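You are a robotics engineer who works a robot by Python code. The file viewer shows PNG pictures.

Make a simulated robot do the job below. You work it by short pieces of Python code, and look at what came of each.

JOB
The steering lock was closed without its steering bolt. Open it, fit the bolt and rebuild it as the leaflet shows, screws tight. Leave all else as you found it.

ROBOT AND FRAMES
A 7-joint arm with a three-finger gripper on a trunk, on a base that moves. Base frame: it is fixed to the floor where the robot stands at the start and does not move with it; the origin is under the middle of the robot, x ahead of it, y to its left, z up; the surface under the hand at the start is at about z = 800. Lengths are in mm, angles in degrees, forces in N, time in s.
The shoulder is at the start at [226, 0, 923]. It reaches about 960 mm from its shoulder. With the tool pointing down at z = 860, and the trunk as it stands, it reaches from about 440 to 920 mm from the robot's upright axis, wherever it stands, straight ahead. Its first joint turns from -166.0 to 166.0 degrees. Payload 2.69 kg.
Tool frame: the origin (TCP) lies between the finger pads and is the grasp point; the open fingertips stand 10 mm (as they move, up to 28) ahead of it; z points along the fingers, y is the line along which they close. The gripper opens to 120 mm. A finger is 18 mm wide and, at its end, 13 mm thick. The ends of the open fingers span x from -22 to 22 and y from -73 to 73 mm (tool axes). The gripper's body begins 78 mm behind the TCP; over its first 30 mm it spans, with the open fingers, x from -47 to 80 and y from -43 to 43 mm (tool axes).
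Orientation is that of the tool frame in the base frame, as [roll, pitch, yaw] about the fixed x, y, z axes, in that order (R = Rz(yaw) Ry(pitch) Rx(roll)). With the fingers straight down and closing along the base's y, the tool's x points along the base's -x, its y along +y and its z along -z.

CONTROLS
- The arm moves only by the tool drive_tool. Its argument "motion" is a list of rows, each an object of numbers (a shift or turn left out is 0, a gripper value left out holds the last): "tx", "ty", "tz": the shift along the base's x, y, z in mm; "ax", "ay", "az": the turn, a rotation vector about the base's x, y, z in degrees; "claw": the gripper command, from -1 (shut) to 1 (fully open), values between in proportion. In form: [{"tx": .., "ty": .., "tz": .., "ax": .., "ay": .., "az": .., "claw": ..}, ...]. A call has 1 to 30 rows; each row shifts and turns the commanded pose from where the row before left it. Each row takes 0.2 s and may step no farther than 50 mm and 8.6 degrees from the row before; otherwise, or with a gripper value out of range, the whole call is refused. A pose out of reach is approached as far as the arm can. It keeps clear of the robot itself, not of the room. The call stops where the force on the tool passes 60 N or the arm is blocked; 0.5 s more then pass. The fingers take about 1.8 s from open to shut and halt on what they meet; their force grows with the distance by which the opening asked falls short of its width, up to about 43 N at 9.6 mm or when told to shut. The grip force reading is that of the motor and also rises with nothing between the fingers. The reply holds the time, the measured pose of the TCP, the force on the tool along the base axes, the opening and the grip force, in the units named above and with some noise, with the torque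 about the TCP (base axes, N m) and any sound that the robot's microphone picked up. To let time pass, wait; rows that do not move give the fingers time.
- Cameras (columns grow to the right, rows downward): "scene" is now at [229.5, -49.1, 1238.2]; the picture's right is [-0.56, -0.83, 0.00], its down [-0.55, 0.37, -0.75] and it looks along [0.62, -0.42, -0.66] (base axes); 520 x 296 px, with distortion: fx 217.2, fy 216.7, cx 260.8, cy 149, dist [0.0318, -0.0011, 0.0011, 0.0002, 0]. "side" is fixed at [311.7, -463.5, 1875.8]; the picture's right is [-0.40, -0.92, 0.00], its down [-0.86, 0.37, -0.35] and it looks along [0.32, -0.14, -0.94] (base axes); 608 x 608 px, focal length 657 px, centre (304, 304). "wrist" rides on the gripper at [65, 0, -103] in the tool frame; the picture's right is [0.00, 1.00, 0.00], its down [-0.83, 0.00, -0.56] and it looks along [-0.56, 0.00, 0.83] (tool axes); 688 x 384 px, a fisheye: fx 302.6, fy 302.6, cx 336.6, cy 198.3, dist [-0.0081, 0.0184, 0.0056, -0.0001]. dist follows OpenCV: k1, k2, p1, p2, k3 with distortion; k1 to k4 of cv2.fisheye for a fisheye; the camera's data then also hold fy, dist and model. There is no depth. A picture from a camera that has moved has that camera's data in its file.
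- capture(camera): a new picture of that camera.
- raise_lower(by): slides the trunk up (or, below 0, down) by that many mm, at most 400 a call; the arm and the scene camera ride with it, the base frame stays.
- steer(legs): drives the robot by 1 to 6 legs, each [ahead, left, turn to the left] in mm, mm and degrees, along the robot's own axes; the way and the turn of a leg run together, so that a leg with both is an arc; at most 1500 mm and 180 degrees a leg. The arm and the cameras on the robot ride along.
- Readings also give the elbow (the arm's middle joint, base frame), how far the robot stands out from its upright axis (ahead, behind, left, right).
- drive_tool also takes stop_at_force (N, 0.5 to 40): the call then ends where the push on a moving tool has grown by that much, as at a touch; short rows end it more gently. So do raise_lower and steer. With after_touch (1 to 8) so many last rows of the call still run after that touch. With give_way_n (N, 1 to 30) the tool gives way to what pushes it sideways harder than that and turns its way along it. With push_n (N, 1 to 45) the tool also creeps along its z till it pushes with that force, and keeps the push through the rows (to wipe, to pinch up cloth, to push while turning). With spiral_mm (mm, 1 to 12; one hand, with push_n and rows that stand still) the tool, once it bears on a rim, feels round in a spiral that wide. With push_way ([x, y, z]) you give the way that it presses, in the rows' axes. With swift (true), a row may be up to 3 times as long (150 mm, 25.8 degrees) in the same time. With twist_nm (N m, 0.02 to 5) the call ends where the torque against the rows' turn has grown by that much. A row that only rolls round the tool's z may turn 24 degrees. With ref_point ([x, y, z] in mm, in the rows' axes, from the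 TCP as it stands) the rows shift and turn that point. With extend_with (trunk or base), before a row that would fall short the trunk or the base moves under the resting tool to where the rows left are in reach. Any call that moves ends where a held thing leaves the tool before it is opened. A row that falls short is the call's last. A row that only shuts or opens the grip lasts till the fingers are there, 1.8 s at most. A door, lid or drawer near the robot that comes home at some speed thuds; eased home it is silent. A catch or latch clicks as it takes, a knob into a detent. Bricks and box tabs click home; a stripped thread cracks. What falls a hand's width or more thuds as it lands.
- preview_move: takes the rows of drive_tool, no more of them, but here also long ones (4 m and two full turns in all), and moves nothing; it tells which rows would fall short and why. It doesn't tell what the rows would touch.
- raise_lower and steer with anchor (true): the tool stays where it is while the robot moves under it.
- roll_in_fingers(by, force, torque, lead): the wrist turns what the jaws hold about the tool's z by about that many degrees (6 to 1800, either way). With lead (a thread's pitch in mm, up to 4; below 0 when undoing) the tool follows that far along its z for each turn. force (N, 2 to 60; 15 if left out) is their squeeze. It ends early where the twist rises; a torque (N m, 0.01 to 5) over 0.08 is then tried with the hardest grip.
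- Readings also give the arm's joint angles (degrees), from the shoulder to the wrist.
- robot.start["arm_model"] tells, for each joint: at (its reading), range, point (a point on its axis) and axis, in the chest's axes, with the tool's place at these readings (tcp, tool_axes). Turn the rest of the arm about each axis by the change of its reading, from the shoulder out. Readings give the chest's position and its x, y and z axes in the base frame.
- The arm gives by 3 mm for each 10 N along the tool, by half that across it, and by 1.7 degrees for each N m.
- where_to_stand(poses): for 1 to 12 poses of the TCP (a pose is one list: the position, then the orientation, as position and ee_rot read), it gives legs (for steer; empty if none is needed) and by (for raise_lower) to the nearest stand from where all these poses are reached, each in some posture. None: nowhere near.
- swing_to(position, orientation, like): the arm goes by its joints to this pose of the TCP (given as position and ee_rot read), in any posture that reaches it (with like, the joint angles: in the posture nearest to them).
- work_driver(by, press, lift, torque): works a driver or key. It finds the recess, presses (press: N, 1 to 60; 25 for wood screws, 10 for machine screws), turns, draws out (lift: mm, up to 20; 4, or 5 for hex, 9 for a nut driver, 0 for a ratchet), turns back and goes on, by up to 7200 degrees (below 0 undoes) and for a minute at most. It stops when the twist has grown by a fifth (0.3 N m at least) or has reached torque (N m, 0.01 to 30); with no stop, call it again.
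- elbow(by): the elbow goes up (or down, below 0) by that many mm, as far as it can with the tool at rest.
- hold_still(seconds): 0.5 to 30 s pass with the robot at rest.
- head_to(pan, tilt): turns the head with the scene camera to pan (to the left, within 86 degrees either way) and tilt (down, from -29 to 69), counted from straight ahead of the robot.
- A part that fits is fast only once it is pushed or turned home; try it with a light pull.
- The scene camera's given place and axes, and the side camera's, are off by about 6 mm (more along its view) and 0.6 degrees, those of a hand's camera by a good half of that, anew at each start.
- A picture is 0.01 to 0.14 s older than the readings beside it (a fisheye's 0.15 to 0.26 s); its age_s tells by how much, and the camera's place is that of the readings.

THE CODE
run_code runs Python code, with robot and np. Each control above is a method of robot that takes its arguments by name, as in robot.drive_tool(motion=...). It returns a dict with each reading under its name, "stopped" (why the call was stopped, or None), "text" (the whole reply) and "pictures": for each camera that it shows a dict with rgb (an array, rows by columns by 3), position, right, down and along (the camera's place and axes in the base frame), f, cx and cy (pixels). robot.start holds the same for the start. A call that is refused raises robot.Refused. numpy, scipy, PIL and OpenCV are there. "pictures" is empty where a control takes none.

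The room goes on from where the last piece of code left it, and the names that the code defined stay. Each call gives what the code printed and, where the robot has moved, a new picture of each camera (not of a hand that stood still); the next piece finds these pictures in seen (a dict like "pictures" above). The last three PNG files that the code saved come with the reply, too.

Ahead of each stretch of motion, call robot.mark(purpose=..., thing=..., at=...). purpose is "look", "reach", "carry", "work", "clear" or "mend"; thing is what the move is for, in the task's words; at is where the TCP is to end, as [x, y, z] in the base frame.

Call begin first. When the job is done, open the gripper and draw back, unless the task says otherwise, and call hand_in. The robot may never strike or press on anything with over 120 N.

Request:
begin()

```text
The code runs in /workdir/runs/start0.
clock: 0.0
position: [522.9, -236.1, 972.2]
ee_rot: [-179.9, 0.0, -180.0]
ft_force: [-0.8, 0.0, -0.1]
ft_torque: [-0.01, -0.03, -0.05]
grip_width: 120.0
grip_force: 0.1
joint angles: [-24.0, 113.7, 60.5, 109.2, 56.5, 107.1, 83.3]
elbow: [532.4, 105.5, 1083.6]
trunk travel left (down, up): [-500.0, 113.0]
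robot x, y, heading: [0.0, -0.7, 0.1]
stands out: [609.0, 306.0, 306.0, 318.0]
chest position: [125.5, 0.1, 922.8]
chest axes: [[1.0, 0.0, 0.0], [0.0, 1.0, 0.0], [0.0, 0.0, 1.0]]
head pan, tilt: [-33.8, 41.5]
at 0 s; pictures: scene, wrist, side
```

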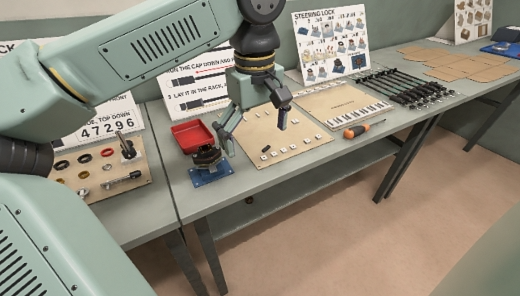

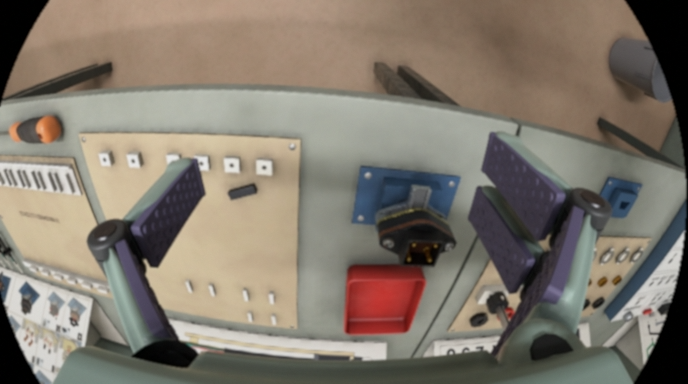

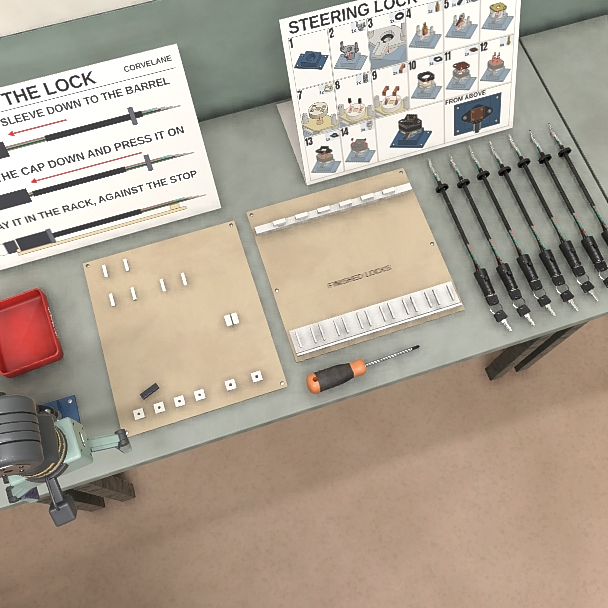

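```python
from PIL import Image
import cv2, json
st=robot.start
print(st.keys())
for k,v in st['pictures'].items():
    print(k,{a:(b if a!='rgb' else b.shape) for a,b in v.items()})
print(st['arm_model'])
def crop(p,box,s,name):
    im=Image.fromarray(p['rgb'] if isinstance(p,dict) else p).crop(box)
    im=im.resize((int(im.width*s),int(im.height*s)),Image.LANCZOS); im.save(name)
P=st['pictures']
crop(P['side'],(270,0,530,190),5,'a.png')
crop(P['wrist'],(300,130,520,350),4,'b.png')
crop(P['scene'],(140,60,420,220),4,'c.png')
```

```text
dict_keys(['stopped', 'text', 'clock', 'position', 'ee_rot', 'ft_force', 'ft_torque', 'grip_width', 'grip_force', 'joint angles', 'elbow', 'trunk travel left (down, up)', 'robot x, y, heading', 'stands out', 'chest position', 'chest axes', 'head pan, tilt', 'pictures', 'arm_model'])
scene {'position': array([ 229.5,  -49.1, 1238.2]), 'right': array([-0.5564, -0.8309,  0.    ]), 'down': array([-0.5504,  0.3686, -0.7492]), 'along': array([ 0.6225, -0.4168, -0.6624]), 'f': 217.2, 'cx': 260.8, 'cy': 149.0, 'fy': 216.7, 'dist': array([ 0.0318, -0.0011,  0.0011,  0.0002,  0.    ]), 'model': 'radial', 'age_s': 0.048, 'rgb': (296, 520, 3)}
wrist {'position': array([ 458.5, -236. , 1075.4]), 'right': array([-4.1e-03,  1.0e+00, -2.0e-04]), 'down': array([0.8312, 0.0036, 0.5561]), 'along': array([ 0.5561,  0.0021, -0.8312]), 'f': 302.6, 'cx': 336.6, 'cy': 198.3, 'fy': 302.6, 'dist': array([-0.0081,  0.0184,  0.0056, -0.0001]), 'model': 'fisheye', 'age_s': 0.19, 'rgb': (384, 688, 3)}
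side {'position': array([ 311.7, -463.5, 1875.8]), 'right': array([-0.3974, -0.9177,  0.    ]), 'down': array([-0.8589,  0.3719, -0.352 ]), 'along': array([ 0.323 , -0.1399, -0.936 ]), 'f': 657.4, 'cx': 304.0, 'cy': 304.0, 'age_s': 0.063, 'rgb': (608, 608, 3)}
{'at': [-24.03, 113.67, 60.48, 109.23, 56.5, 107.07, 83.33], 'range': [[-164.0, 164.0], [-66.0, 124.0], [-147.0, 147.0], [2.0, 147.0], [-164.0, 164.0], [-115.0, 115.0], [-172.0, 172.0]], 'point': [[100.0, 0.0, 100.0], [100.0, 0.0, 0.0], [190.3, 40.3, 43.4], [407.3, 103.4, 160.4], [424.3, -3.7, 212.9], [397.0, -236.1, 284.9], [397.0, -236.1, 214.9]], 'axis': [[0.0, 0.0, -1.0], [0.4072, -0.9133, 0.0], [0.8365, 0.3729, 0.4014], [0.5197, -0.3078, -0.797], [-0.1115, -0.9493, 0.294], [0.9932, -0.1166, 0.0001], [0.0001, -0.0005, -1.0]], 'slides': [False, False, False, False, False, False, False], 'tcp': [397.0, -236.2, 49.5], 'tool_axes': [[-1.0, 0.0005, -0.0001], [0.0005, 1.0, -0.0005], [0.0001, -0.0005, -1.0]]}
at 0 s; pictures: a.png, b.png, c.png
```

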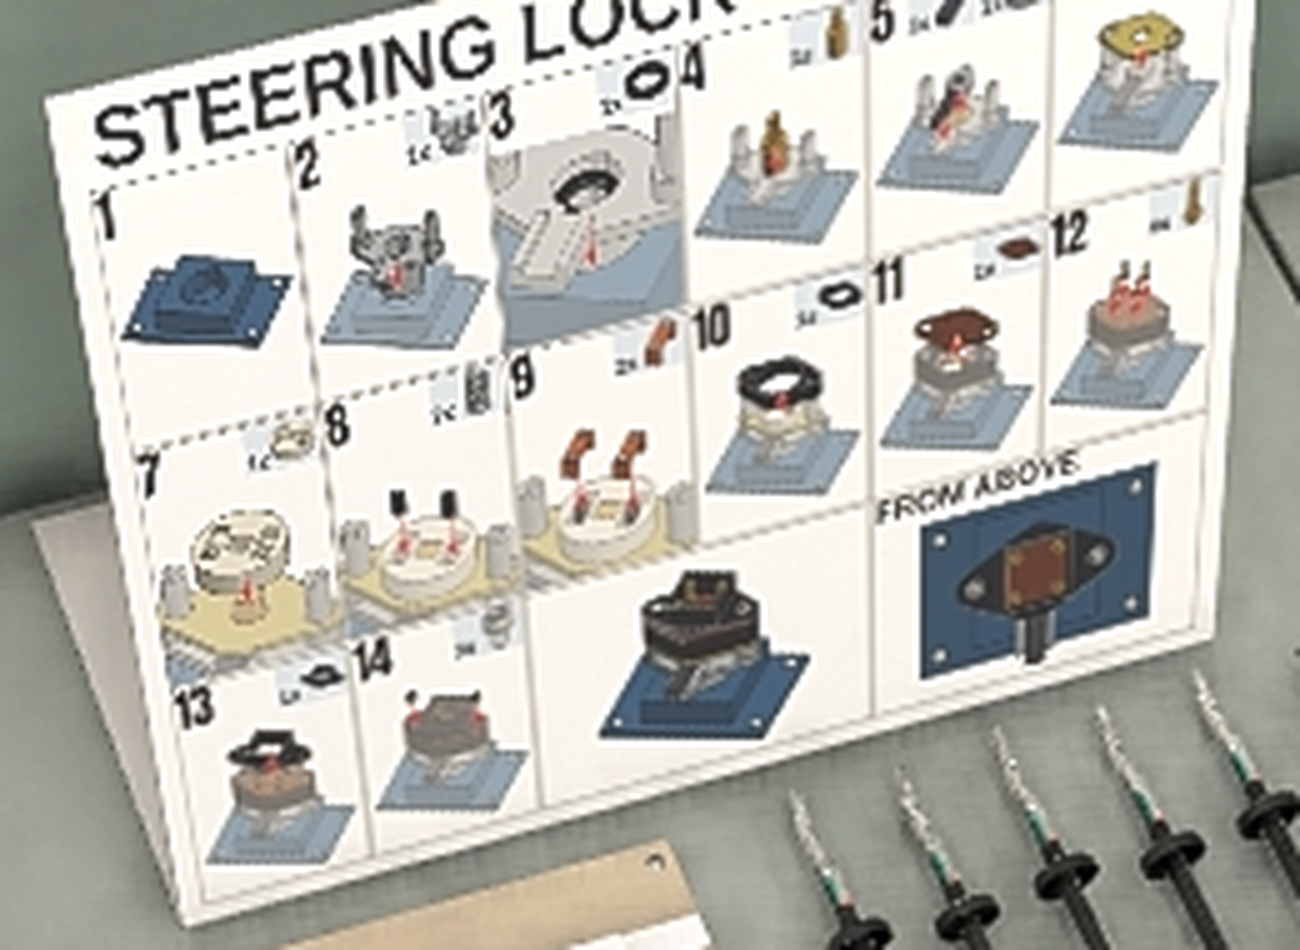

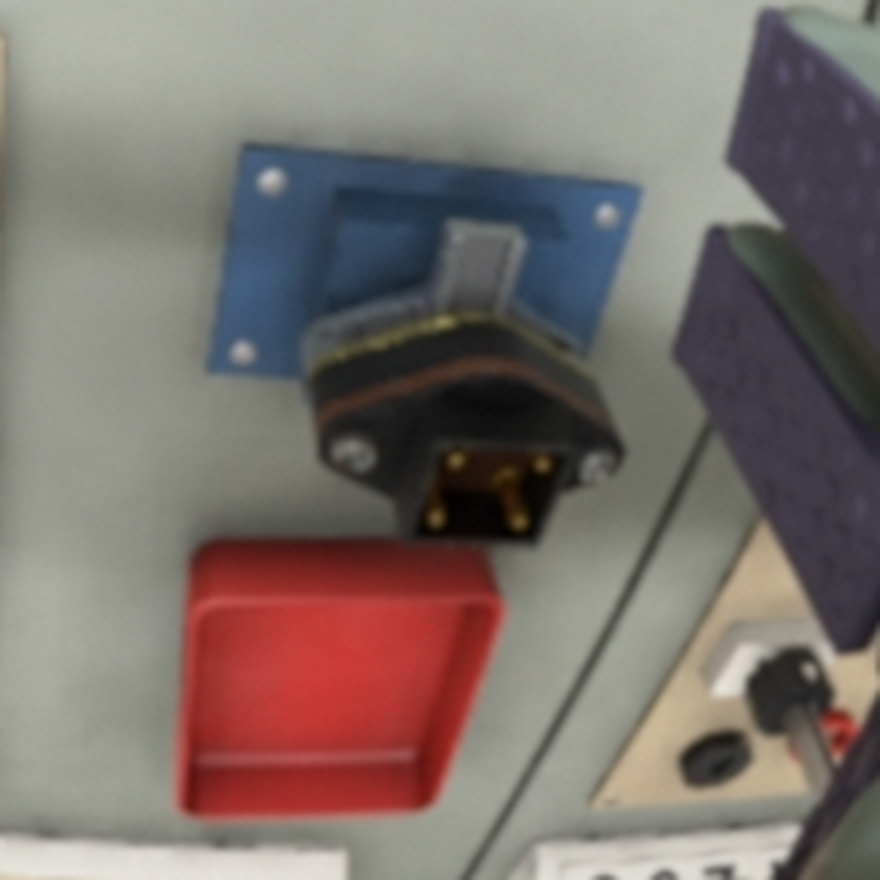

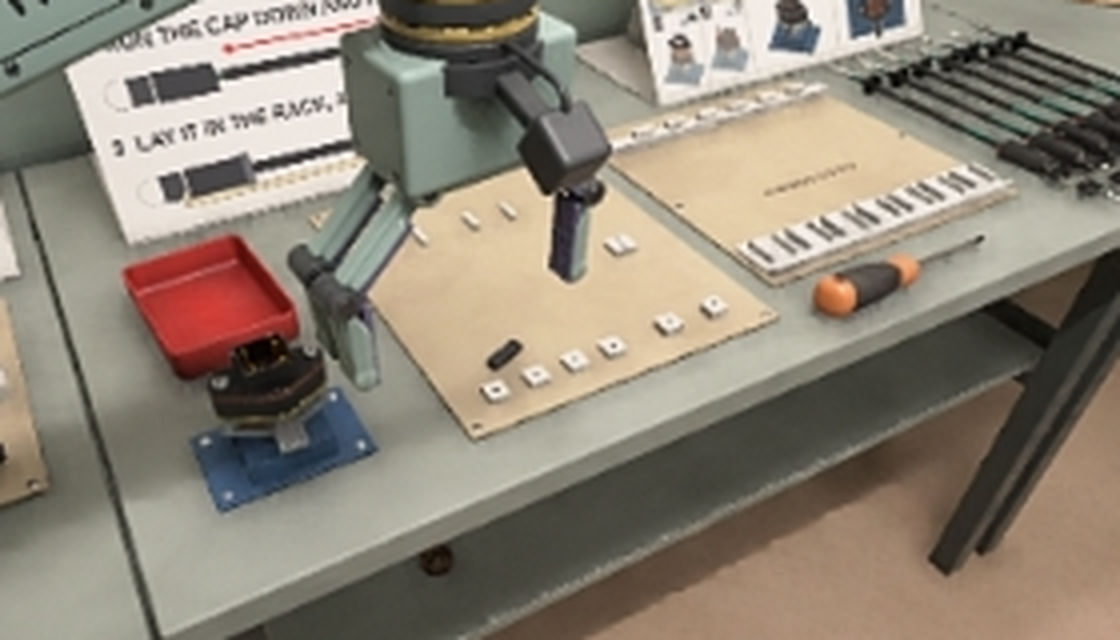

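```python
from scipy.spatial.transform import Rotation as Rot
def camR(p): 
    return np.array([p['right'],p['down'],p['along']],float)
def proj(p,X):
    X=np.asarray(X,float); sh=X.shape[:-1]; X=X.reshape(-1,3)
    c=(X-np.array(p['position']))@camR(p).T
    f=p['f']; fy=p.get('fy',f); m=p.get('model')
    if m=='fisheye':
        r=np.hypot(c[:,0],c[:,1]); th=np.arctan2(r,c[:,2]); k=p['dist']
        td=th*(1+k[0]*th**2+k[1]*th**4+k[2]*th**6+k[3]*th**8)
        s=td/np.maximum(r,1e-9); u=c[:,0]*s; v=c[:,1]*s
    else:
        u=c[:,0]/c[:,2]; v=c[:,1]/c[:,2]
        if m=='radial':
            k1,k2,p1,p2,k3=p['dist']; r2=u*u+v*v; s=1+k1*r2+k2*r2**2+k3*r2**3
            u,v=u*s+2*p1*u*v+p2*(r2+2*u*u), v*s+p1*(r2+2*v*v)+2*p2*u*v
    return np.stack([u*f+p['cx'],v*fy+p['cy']],-1).reshape(sh+(2,))
def ray(p,uv):
    f=p['f']; fy=p.get('fy',f); m=p.get('model')
    x=(uv[0]-p['cx'])/f; y=(uv[1]-p['cy'])/fy
    if m=='fisheye':
        td=np.hypot(x,y); th=td; k=p['dist']
        for _ in range(20):
            th=td/(1+k[0]*th**2+k[1]*th**4+k[2]*th**6+k[3]*th**8)
        c=np.array([x/max(td,1e-9)*np.sin(th),y/max(td,1e-9)*np.sin(th),np.cos(th)])
    else:
        u,v=x,y
        if m=='radial':
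            k1,k2,p1,p2,k3=p['dist']
            for _ in range(20):
                r2=u*u+v*v; s=1+k1*r2+k2*r2**2+k3*r2**3
                u,v=(x-(2*p1*u*v+p2*(r2+2*u*u)))/s,(y-(p1*(r2+2*v*v)+2*p2*u*v))/s
        c=np.array([u,v,1.])
    d=camR(p).T@c
    return d/np.linalg.norm(d)
def onz(p,uv,z):
    d=ray(p,uv); o=np.array(p['position'],float)
    return o+d*(z-o[2])/d[2]
def tri(obs):
    A=np.zeros((3,3)); b=np.zeros(3)
    for p,uv in obs:
        d=ray(p,uv); M=np.eye(3)-np.outer(d,d); A+=M; b+=M@np.array(p['position'],float)
    X=np.linalg.solve(A,b)
    return X,[np.round(proj(p,X)-np.array(uv),1) for p,uv in obs]
def rect(p,x0,x1,y0,y1,z,s,name=None,grid=None):
    # top view: up=+x, left=+y
    xs=np.arange(x1,x0,-1/s); ys=np.arange(y1,y0,-1/s)
    X,Y=np.meshgrid(xs,ys,indexing='ij')
    uv=proj(p,np.stack([X,Y,np.full_like(X,z)],-1)).astype(np.float32)
    im=cv2.remap(p['rgb'],uv[...,0],uv[...,1],cv2.INTER_CUBIC)
    if grid:
        im=im.copy()
        for x in np.arange(np.ceil(x0/grid)*grid,x1,grid):
            r=int(round((x1-x)*s)); cv2.line(im,(0,r),(12,r),(255,255,0),1); cv2.putText(im,str(int(x)),(14,r+4),0,0.4,(255,255,0),1)
            for y in np.arange(np.ceil(y0/grid)*grid,y1,grid):
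                c=int(round((y1-y)*s)); cv2.circle(im,(c,r),1,(0,255,255),-1)
        for y in np.arange(np.ceil(y0/grid)*grid,y1,grid):
            c=int(round((y1-y)*s)); cv2.line(im,(c,0),(c,12),(255,255,0),1); cv2.putText(im,str(int(y)),(c-14,24),0,0.4,(255,255,0),1)
    if name: Image.fromarray(im).save(name)
    return im
def avgcap(cam,n=8):
    ps=[robot.capture(camera=cam)['pictures'][cam] for _ in range(n)]
    p=dict(ps[-1]); p['rgbf']=np.mean([q['rgb'].astype(np.float32) for q in ps],0); p['rgb']=np.clip(p['rgbf']+.5,0,255).astype(np.uint8)
    for k in ('position','right','down','along'): p[k]=np.mean([q[k] for q in ps],0)
    return p
S0=avgcap('side',8); W0=avgcap('wrist',6); C0=avgcap('scene',6)
rect(S0,380,1000,-1000,-100,800,1.6,'a.png',50)
rect(W0,380,900,-800,0,800,1.8,'b.png',50)
crop(S0,(270,0,530,190),5,'c.png')
```

```text
at 0 s; pictures: a.png, b.png, c.png
```

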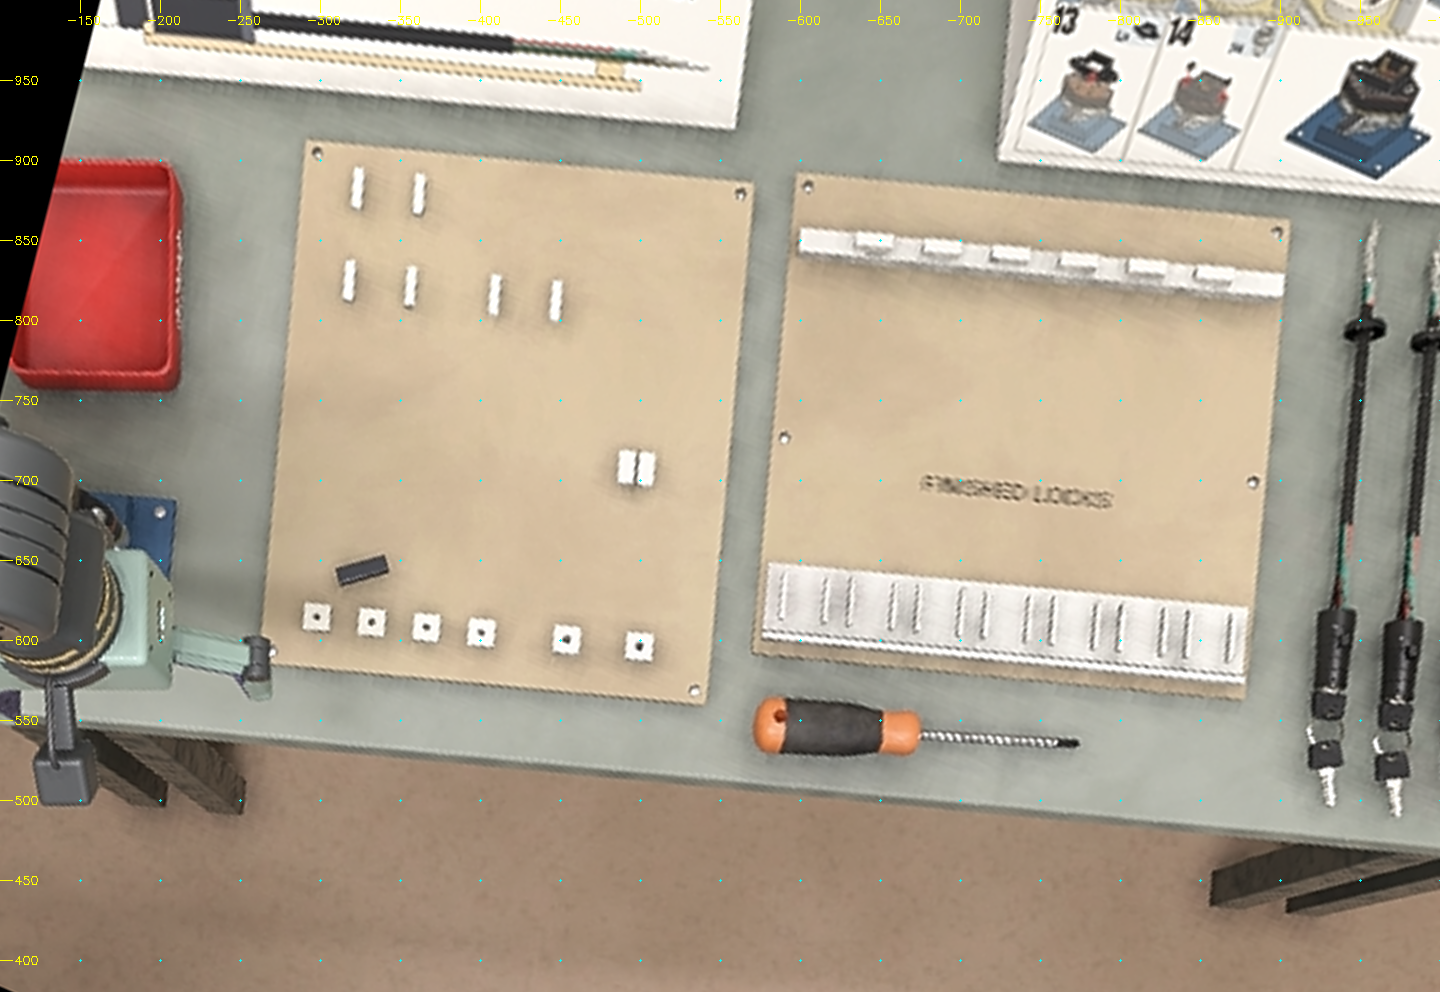

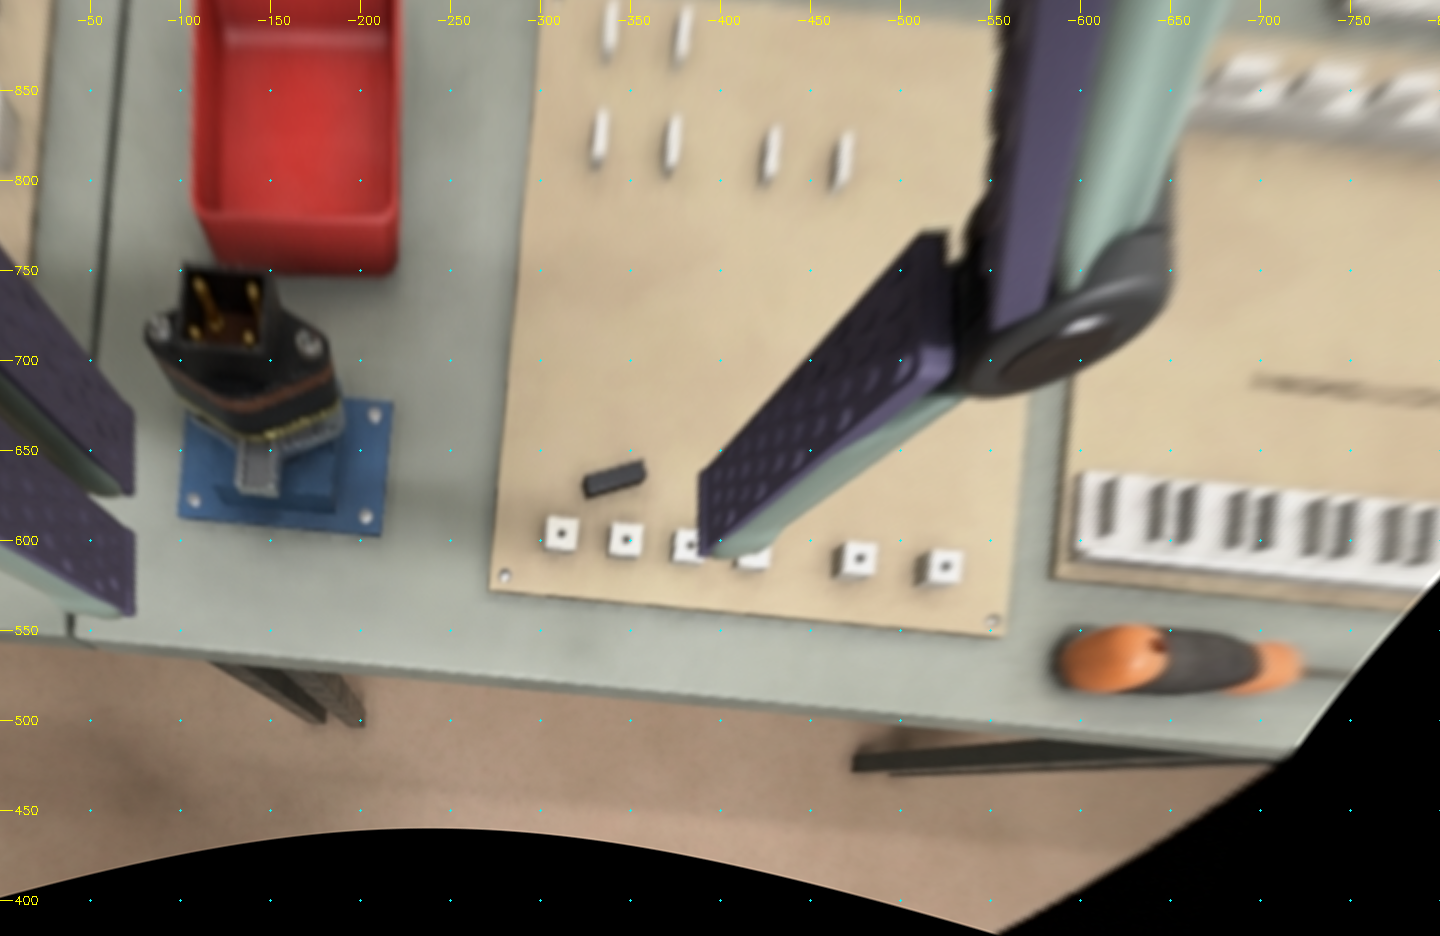

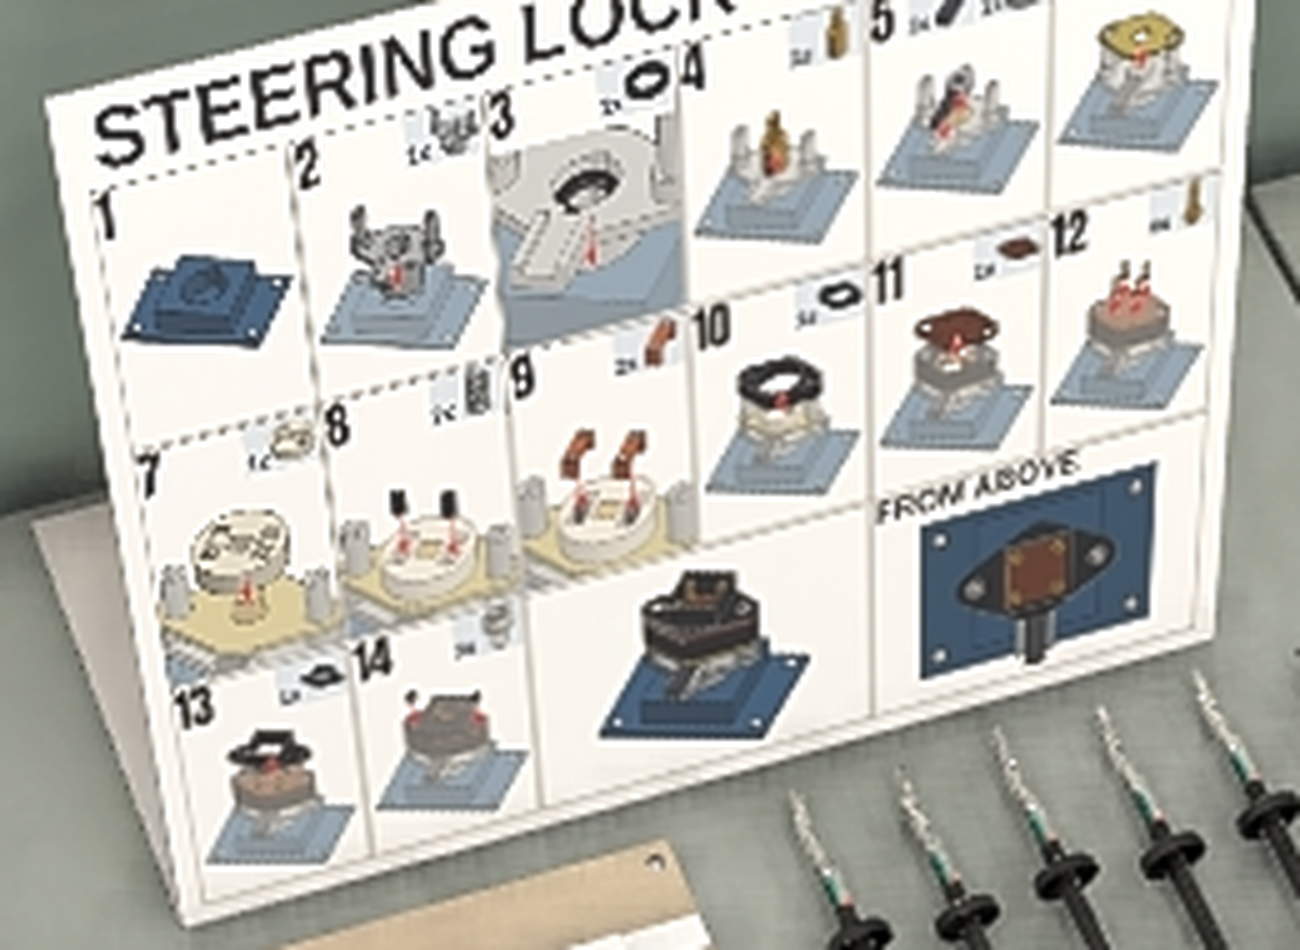

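```python
crop(C0,(280,0,390,95),10,'a.png')
crop(S0,(290,330,440,410),8,'b.png')
crop(S0,(70,210,300,440),5,'c.png')
for n,o in dict(bl=[(S0,(306.8,185)),(C0,(305,86))],tl=[(S0,(279,19.6)),(C0,(291.5,12))],br=[(S0,(512.5,127.5)),(C0,(370,68))]).items():
    print(n,tri(o))
import inspect
print([m for m in dir(robot) if not m.startswith('_')])
```

```text
bl (array([ 892.79597783, -726.52757633,  801.95843005]), [array([2.8, 2. ]), array([-1.3, -0.6])])
tl (array([1042.86766063, -741.72473438, 1063.2556487 ]), [array([2.6, 1.6]), array([-1. , -0.5])])
br (array([  854.09865249, -1141.30839257,   802.73498389]), [array([1.2, 1. ]), array([-0.6, -0.2])])
['Refused', 'start']
at 0 s; pictures: a.png, b.png, c.png
```

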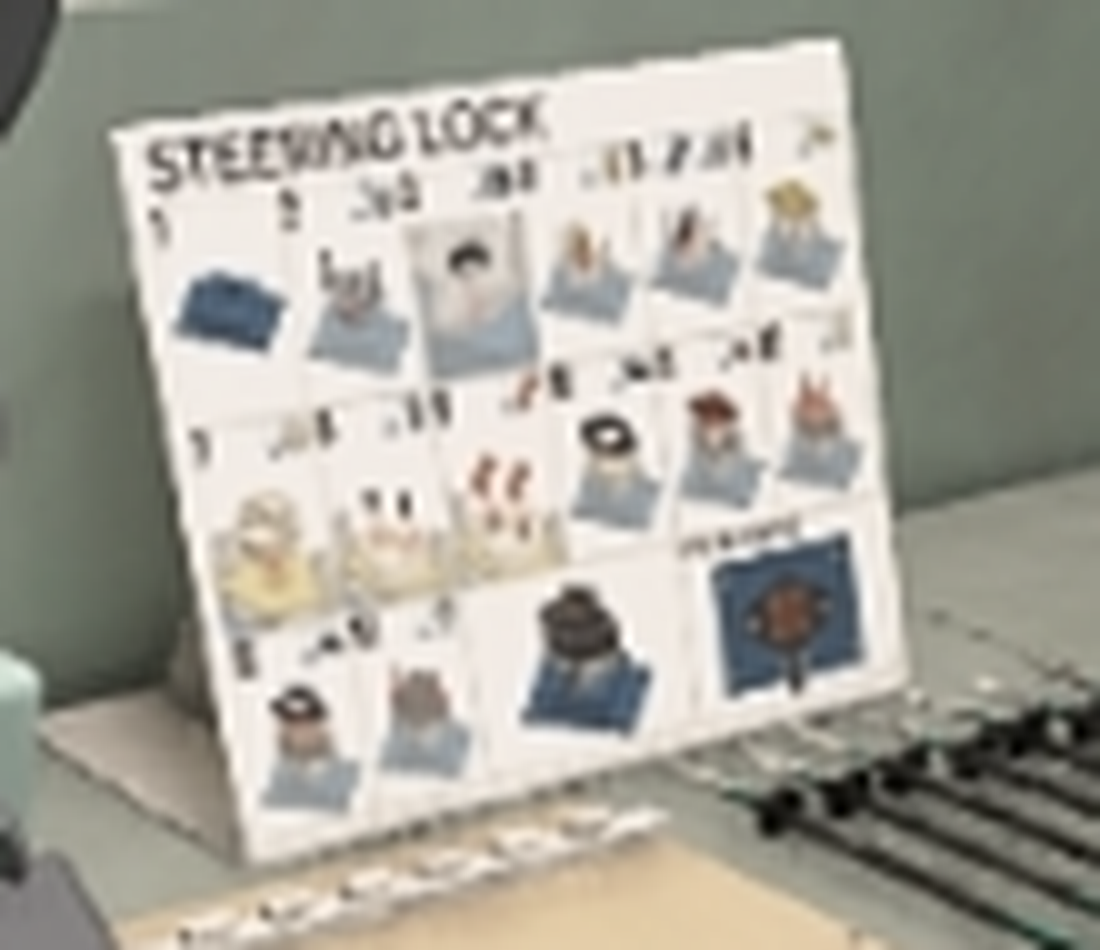

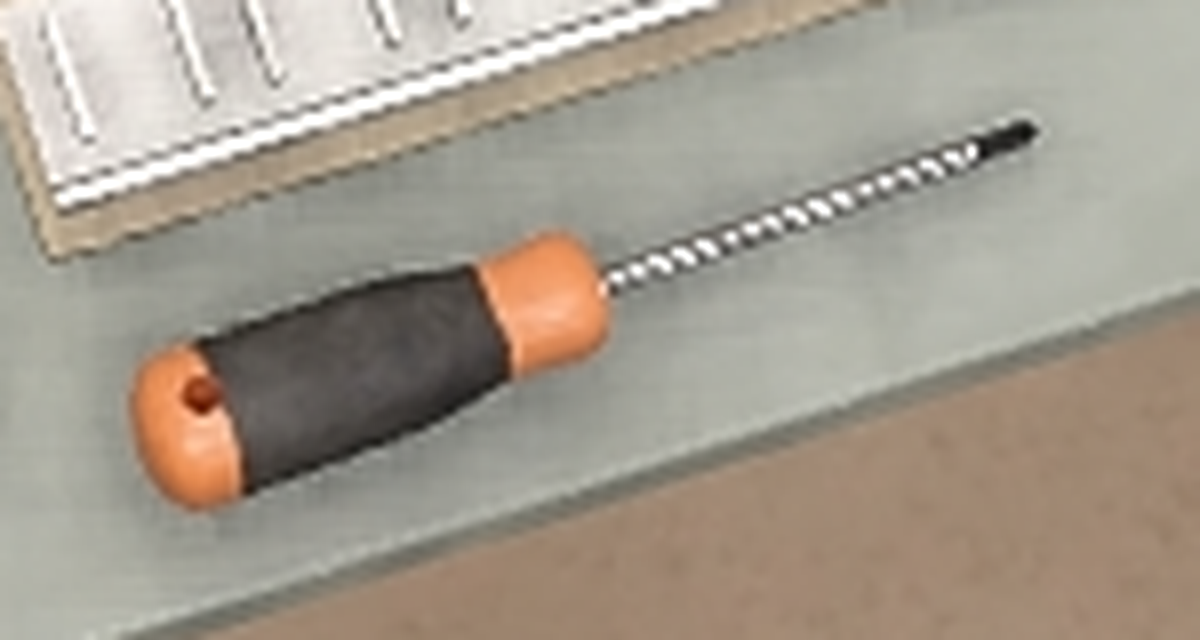

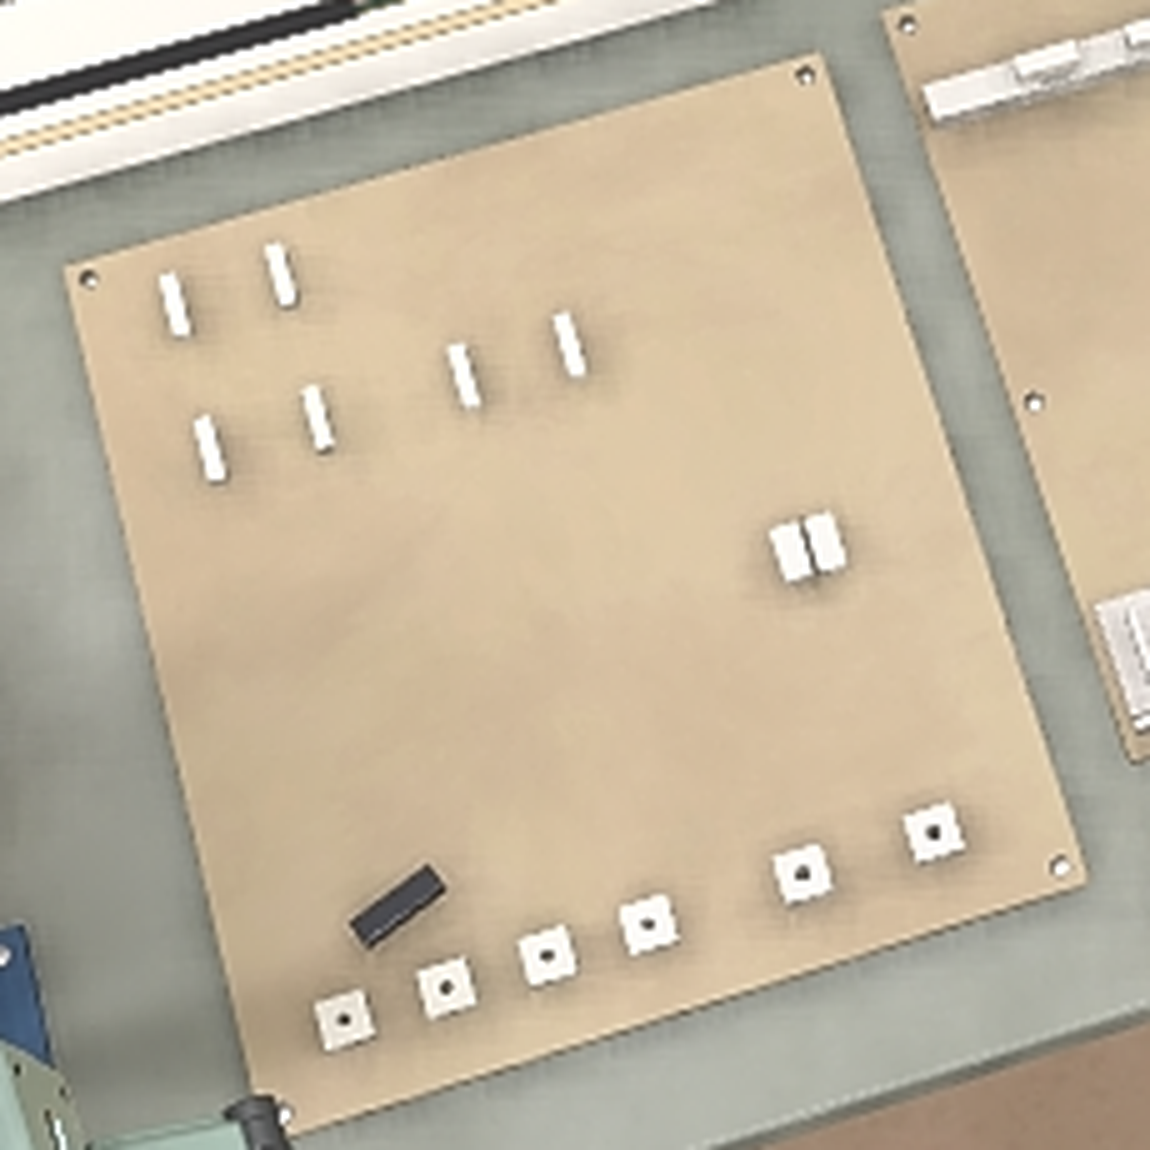

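```python
from scipy.optimize import least_squares
AM=st['arm_model']; q0=np.array(AM['at']); RNG=np.array(AM['range'])
def fk(q):
    R=np.eye(3); t=np.zeros(3); pts=[]
    for i in range(7):
        a=np.array(AM['axis'][i]); p=np.array(AM['point'][i])
        pts.append(R@p+t)
        Ri=Rot.from_rotvec(a/np.linalg.norm(a)*np.radians(q[i]-q0[i])).as_matrix()
        t=R@(p-Ri@p)+t; R=R@Ri
    return R@np.array(AM['tcp'])+t, R@np.array(AM['tool_axes']).T, pts
def ik(p,R,chest,qs,w=0.05):
    def f(q):
        pp,RR,_=fk(q)
        return np.r_[pp+chest-p,300*Rot.from_matrix(RR@R.T).as_rotvec(),w*(q-qs)]
    r=least_squares(f,np.clip(qs,RNG[:,0]+.1,RNG[:,1]-.1),bounds=(RNG[:,0],RNG[:,1]))
    return r.x,np.linalg.norm(r.fun[:6])
def Rdown(yaw=0,pitch=0):
    # yaw about base z from the start pose; pitch>0 tips the fingers forward (away from the camera side)
    return Rot.from_euler('z',yaw,degrees=True).as_matrix()@Rot.from_euler('y',-pitch,degrees=True).as_matrix()@np.diag([-1.,1,-1])
def eul(R): return [float(a) for a in Rot.from_matrix(R).as_euler('xyz',degrees=True)]
def pose(p,R): return [float(a) for a in p]+eul(R)
np.set_printoptions(precision=2,suppress=True,linewidth=160)
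tests=dict(leaf=([895,-1020,1015],Rdown(-15,30)),drv=([545,-620,825],Rdown(-92)),drv2=([545,-620,825],Rdown(88)),
  over=([530,-240,825],Rdown(-5)),behind=([500,-240,818],Rdown(0,90)),behind2=([500,-240,818],Rdown(0,90)@np.diag([-1,-1,1.])),
  screw=([645,-125,1090],Rdown(0)),lock=([645,-155,870],Rdown(85)),lock0=([645,-155,870],Rdown(-5)),far=([820,-400,830],Rdown(85)))
for by in (-600,-650):
  for n,(p,R) in tests.items():
    r=robot.where_to_stand(poses=[pose(np.array(p)-[0,by,0],R)])
    print(by,n,r['text'][:200].replace('\n',' | '))
```

```text
-600 leaf legs: [[150.0, -150.0, 0.0]] | by: 0.0
-600 drv legs: [] | by: 0.0
-600 drv2 legs: [] | by: 0.0
-600 over legs: [] | by: 0.0
code4:29: UserWarning: Gimbal lock detected. Setting third angle to zero since it is not possible to uniquely determine all angles.
  r=robot.where_to_stand(poses=[pose(np.array(p)-[0,by,0],R)])
-600 behind legs: [] | by: 0.0
-600 behind2 legs: [] | by: 0.0
-600 screw legs: [[75.0, 150.0, 0.0]] | by: 100.0
-600 lock legs: [[75.0, 75.0, 0.0]] | by: 0.0
-600 lock0 legs: [[75.0, 75.0, 0.0]] | by: 0.0
-600 far legs: [[75.0, 0.0, 0.0]] | by: 0.0
-650 leaf legs: [[150.0, -75.0, 0.0]] | by: 0.0
-650 drv legs: [] | by: 0.0
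-650 drv2 legs: [] | by: 0.0
-650 over legs: [] | by: 0.0
-650 behind legs: [] | by: 0.0
-650 behind2 legs: [] | by: 0.0
-650 screw legs: [[150.0, 150.0, 0.0]] | by: 100.0
-650 lock legs: [[75.0, 75.0, 0.0]] | by: 0.0
-650 lock0 legs: [[75.0, 75.0, 0.0]] | by: 0.0
-650 far legs: [[75.0, 75.0, 0.0]] | by: 0.0
at 0 s; pictures: scene, wrist, side
```

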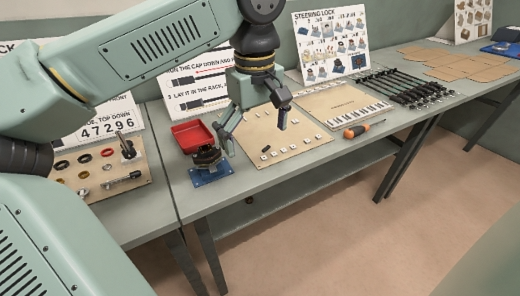

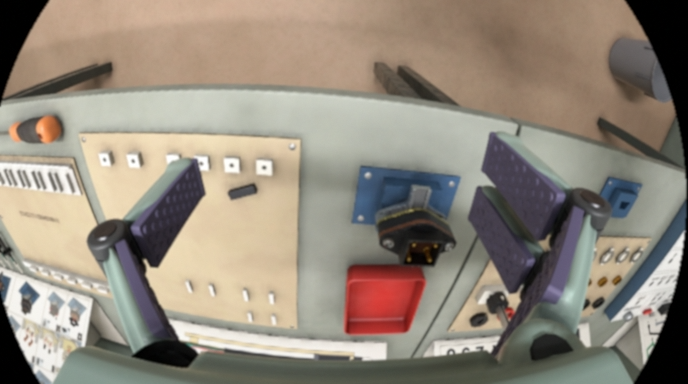

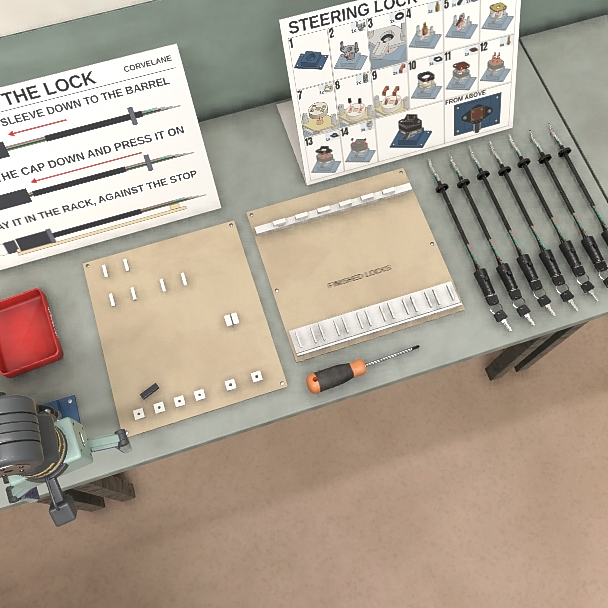

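```python
robot.mark(purpose="look",thing="the floor on the way to the leaflet",at=[523,-236,972])
r=robot.head_to(pan=-85,tilt=52); print(r['text'])
C1=avgcap('scene',3)
rect(C1,-700,700,-1700,0,0,0.6,'a.png',100)
```

```text
clock: 1.6
position: [522.9, -236.1, 972.2]
ee_rot: [-179.9, 0.0, -180.0]
ft_force: [0.0, -0.9, 0.2]
ft_torque: [0.03, 0.0, -0.01]
grip_width: 120.0
grip_force: 0.2
joint angles: [-24.0, 113.7, 60.5, 109.2, 56.5, 107.1, 83.3]
elbow: [532.4, 105.5, 1083.6]
trunk travel left (down, up): [-500.0, 113.0]
robot x, y, heading: [0.0, -0.7, 0.1]
stands out: [609.0, 306.0, 306.0, 318.0]
chest position: [125.5, 0.1, 922.8]
chest axes: [[1.0, 0.0, 0.0], [0.0, 1.0, 0.0], [0.0, 0.0, 1.0]]
head pan, tilt: [-84.9, 52.0]
at 2 s; pictures: scene, wrist, side, a.png
```

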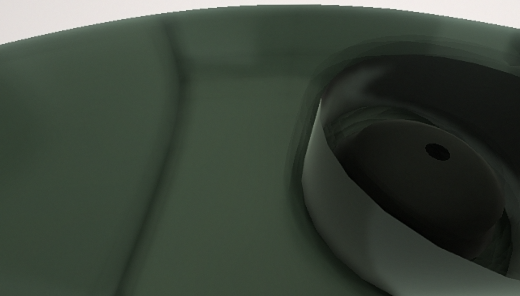

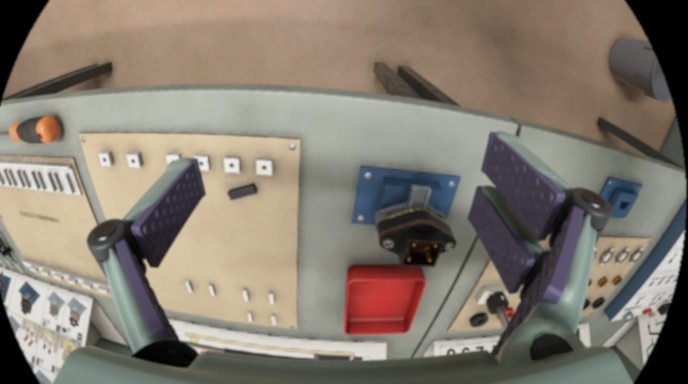

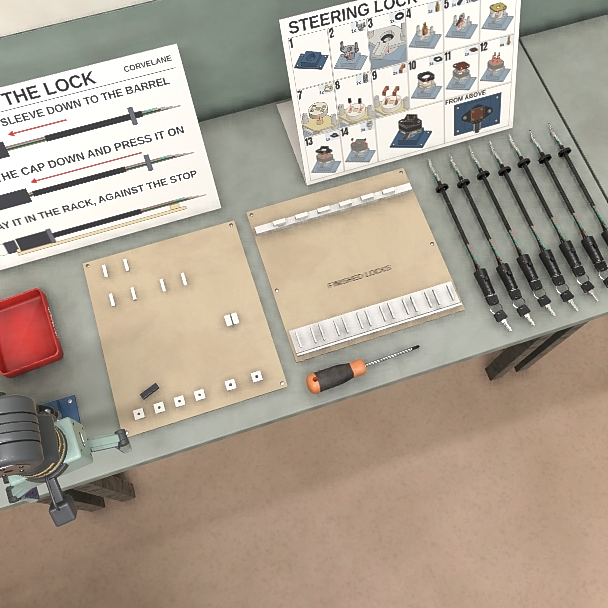

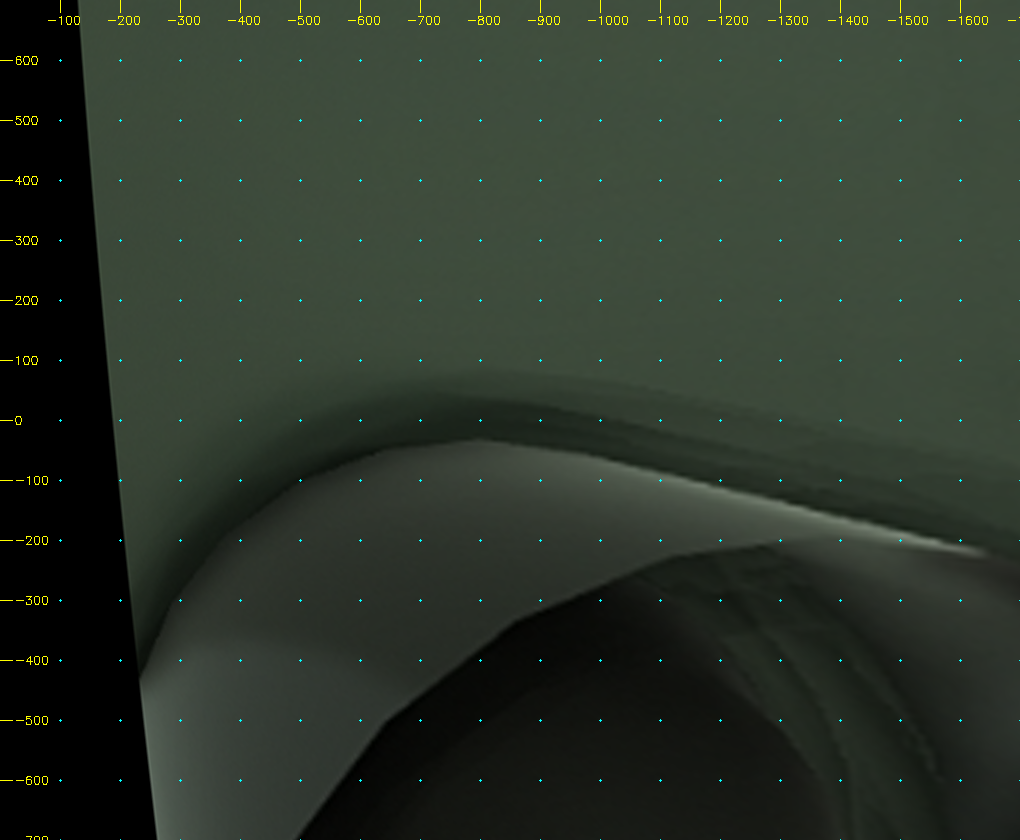

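```python
from scipy.spatial.transform import Slerp
def simpath(keys,chest,qs,n=12,verbose=True):
    q=qs.copy(); p0,R0,_=fk(q); p0=p0+chest
    for name,p,R in keys:
        sl=Slerp([0,1],Rot.from_matrix([R0,R])); worst=0; qmin=q.copy(); qmax=q.copy()
        for t in np.linspace(0,1,n+1)[1:]:
            q,e=ik(p0+(np.array(p)-p0)*t,sl(t).as_matrix(),chest,q); worst=max(worst,e)
        p0=np.array(p,float); R0=R
        if verbose: print(name,np.round(q),'err',round(worst,1),'elbow',np.round(fk(q)[2][3]+chest))
    return q
for bx,by,tz in ((40,-520,60),(20,-540,100)):
    print(bx,by,tz)
    chest=np.array([125.5+bx,by,923+tz])
    keys=[('leaf',[885,-1015,1030],Rdown(-22,45)),('drv0',[540,-620,930],Rdown(-92)),('drv',[540,-620,822],Rdown(-92)),('up',[540,-500,900],Rdown(-60)),('over',[555,-240,822],Rdown(-5)),
      ('ov2',[520,-240,900],Rdown(-5,20)),('beh0',[460,-236,818],Rdown(-5,90)),('beh',[510,-240,818],Rdown(-5,90)),('lift',[520,-240,1000],Rdown(-5,60)),('screw',[645,-125,1090],Rdown(-5)),('lock',[645,-155,870],Rdown(85)),('far',[820,-400,830],Rdown(85))]
    simpath(keys,chest,q0)
```

```text
40 -520 60
leaf [ 14. 111.  89.  55. 107.  72. 129.] err 0.0 elbow [ 585. -633. 1110.]
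drv0 [-41.  89.  54. 135.  64. 115. 172.] err 7.6 elbow [ 554. -303.  999.]
drv [-43.  76.  69. 143.  82. 115. 172.] err 14.4 elbow [ 544. -302.  908.]
up [-68.  85.  57. 140.  67. 115. 164.] err 9.7 elbow [ 429. -198.  970.]
over [-101.   77.   70.  122.   91.  114.  166.] err 0.0 elbow [ 231. -167.  914.]
ov2 [-112.   72.   54.  131.   84.  108.  170.] err 0.0 elbow [ 162. -185.  894.]
beh0 [-160.   92.  122.  134.  164.  -35.  134.] err 54.7 elbow [ -63. -368.  974.]
beh [-154.   87.  120.  135.  163.  -26.  135.] err 0.0 elbow [ -43. -335.  945.]
lift [-161.  124.   80.  140.  164.  -27.   87.] err 34.9 elbow [  -2. -390. 1189.]
screw [ -66.  124.  147.   21.  164. -115.   43.] err 283.0 elbow [ 411. -240. 1160.]
lock [-79. 124. 147.  80. 164. -56. -17.] err 247.8 elbow [ 344. -214. 1160.]
far [-48. 124. 147.  87. 164. -41. -45.] err 235.0 elbow [ 491. -299. 1160.]
20 -540 100
leaf [  9. 107.  89.  59. 109.  69. 128.] err 0.0 elbow [ 579. -631. 1130.]
drv0 [-44.  85.  59. 138.  71. 115. 172.] err 28.9 elbow [ 526. -312. 1008.]
drv [-46.  73.  75. 144.  89. 115. 172.] err 41.1 elbow [ 512. -315.  928.]
up [-71.  80.  63. 139.  76. 115. 171.] err 36.3 elbow [ 391. -212.  975.]
over [-101.   78.   77.  118.   95.  107.  170.] err 2.3 elbow [ 213. -186.  954.]
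ov2 [-113.   73.   63.  129.   90.  102.  172.] err 9.4 elbow [ 138. -207.  932.]
beh0 [-154.   87.  125.  127.  164.  -35.  137.] err 44.2 elbow [ -64. -357.  982.]
beh [-149.   82.  122.  128.  163.  -27.  138.] err 0.0 elbow [ -41. -330.  954.]
lift [-151.  124.   90.  137.  164.  -22.   91.] err 25.7 elbow [   2. -364. 1224.]
screw [ -68.  124.  147.   27.  164. -111.   46.] err 240.2 elbow [ 383. -256. 1200.]
lock [-80. 124. 147.  88. 164. -41. -12.] err 238.1 elbow [ 319. -233. 1200.]
far [-50. 124. 147.  92. 164. -30. -40.] err 213.5 elbow [ 464. -312. 1200.]
at 2 s; pictures: none, as the robot has not moved
```

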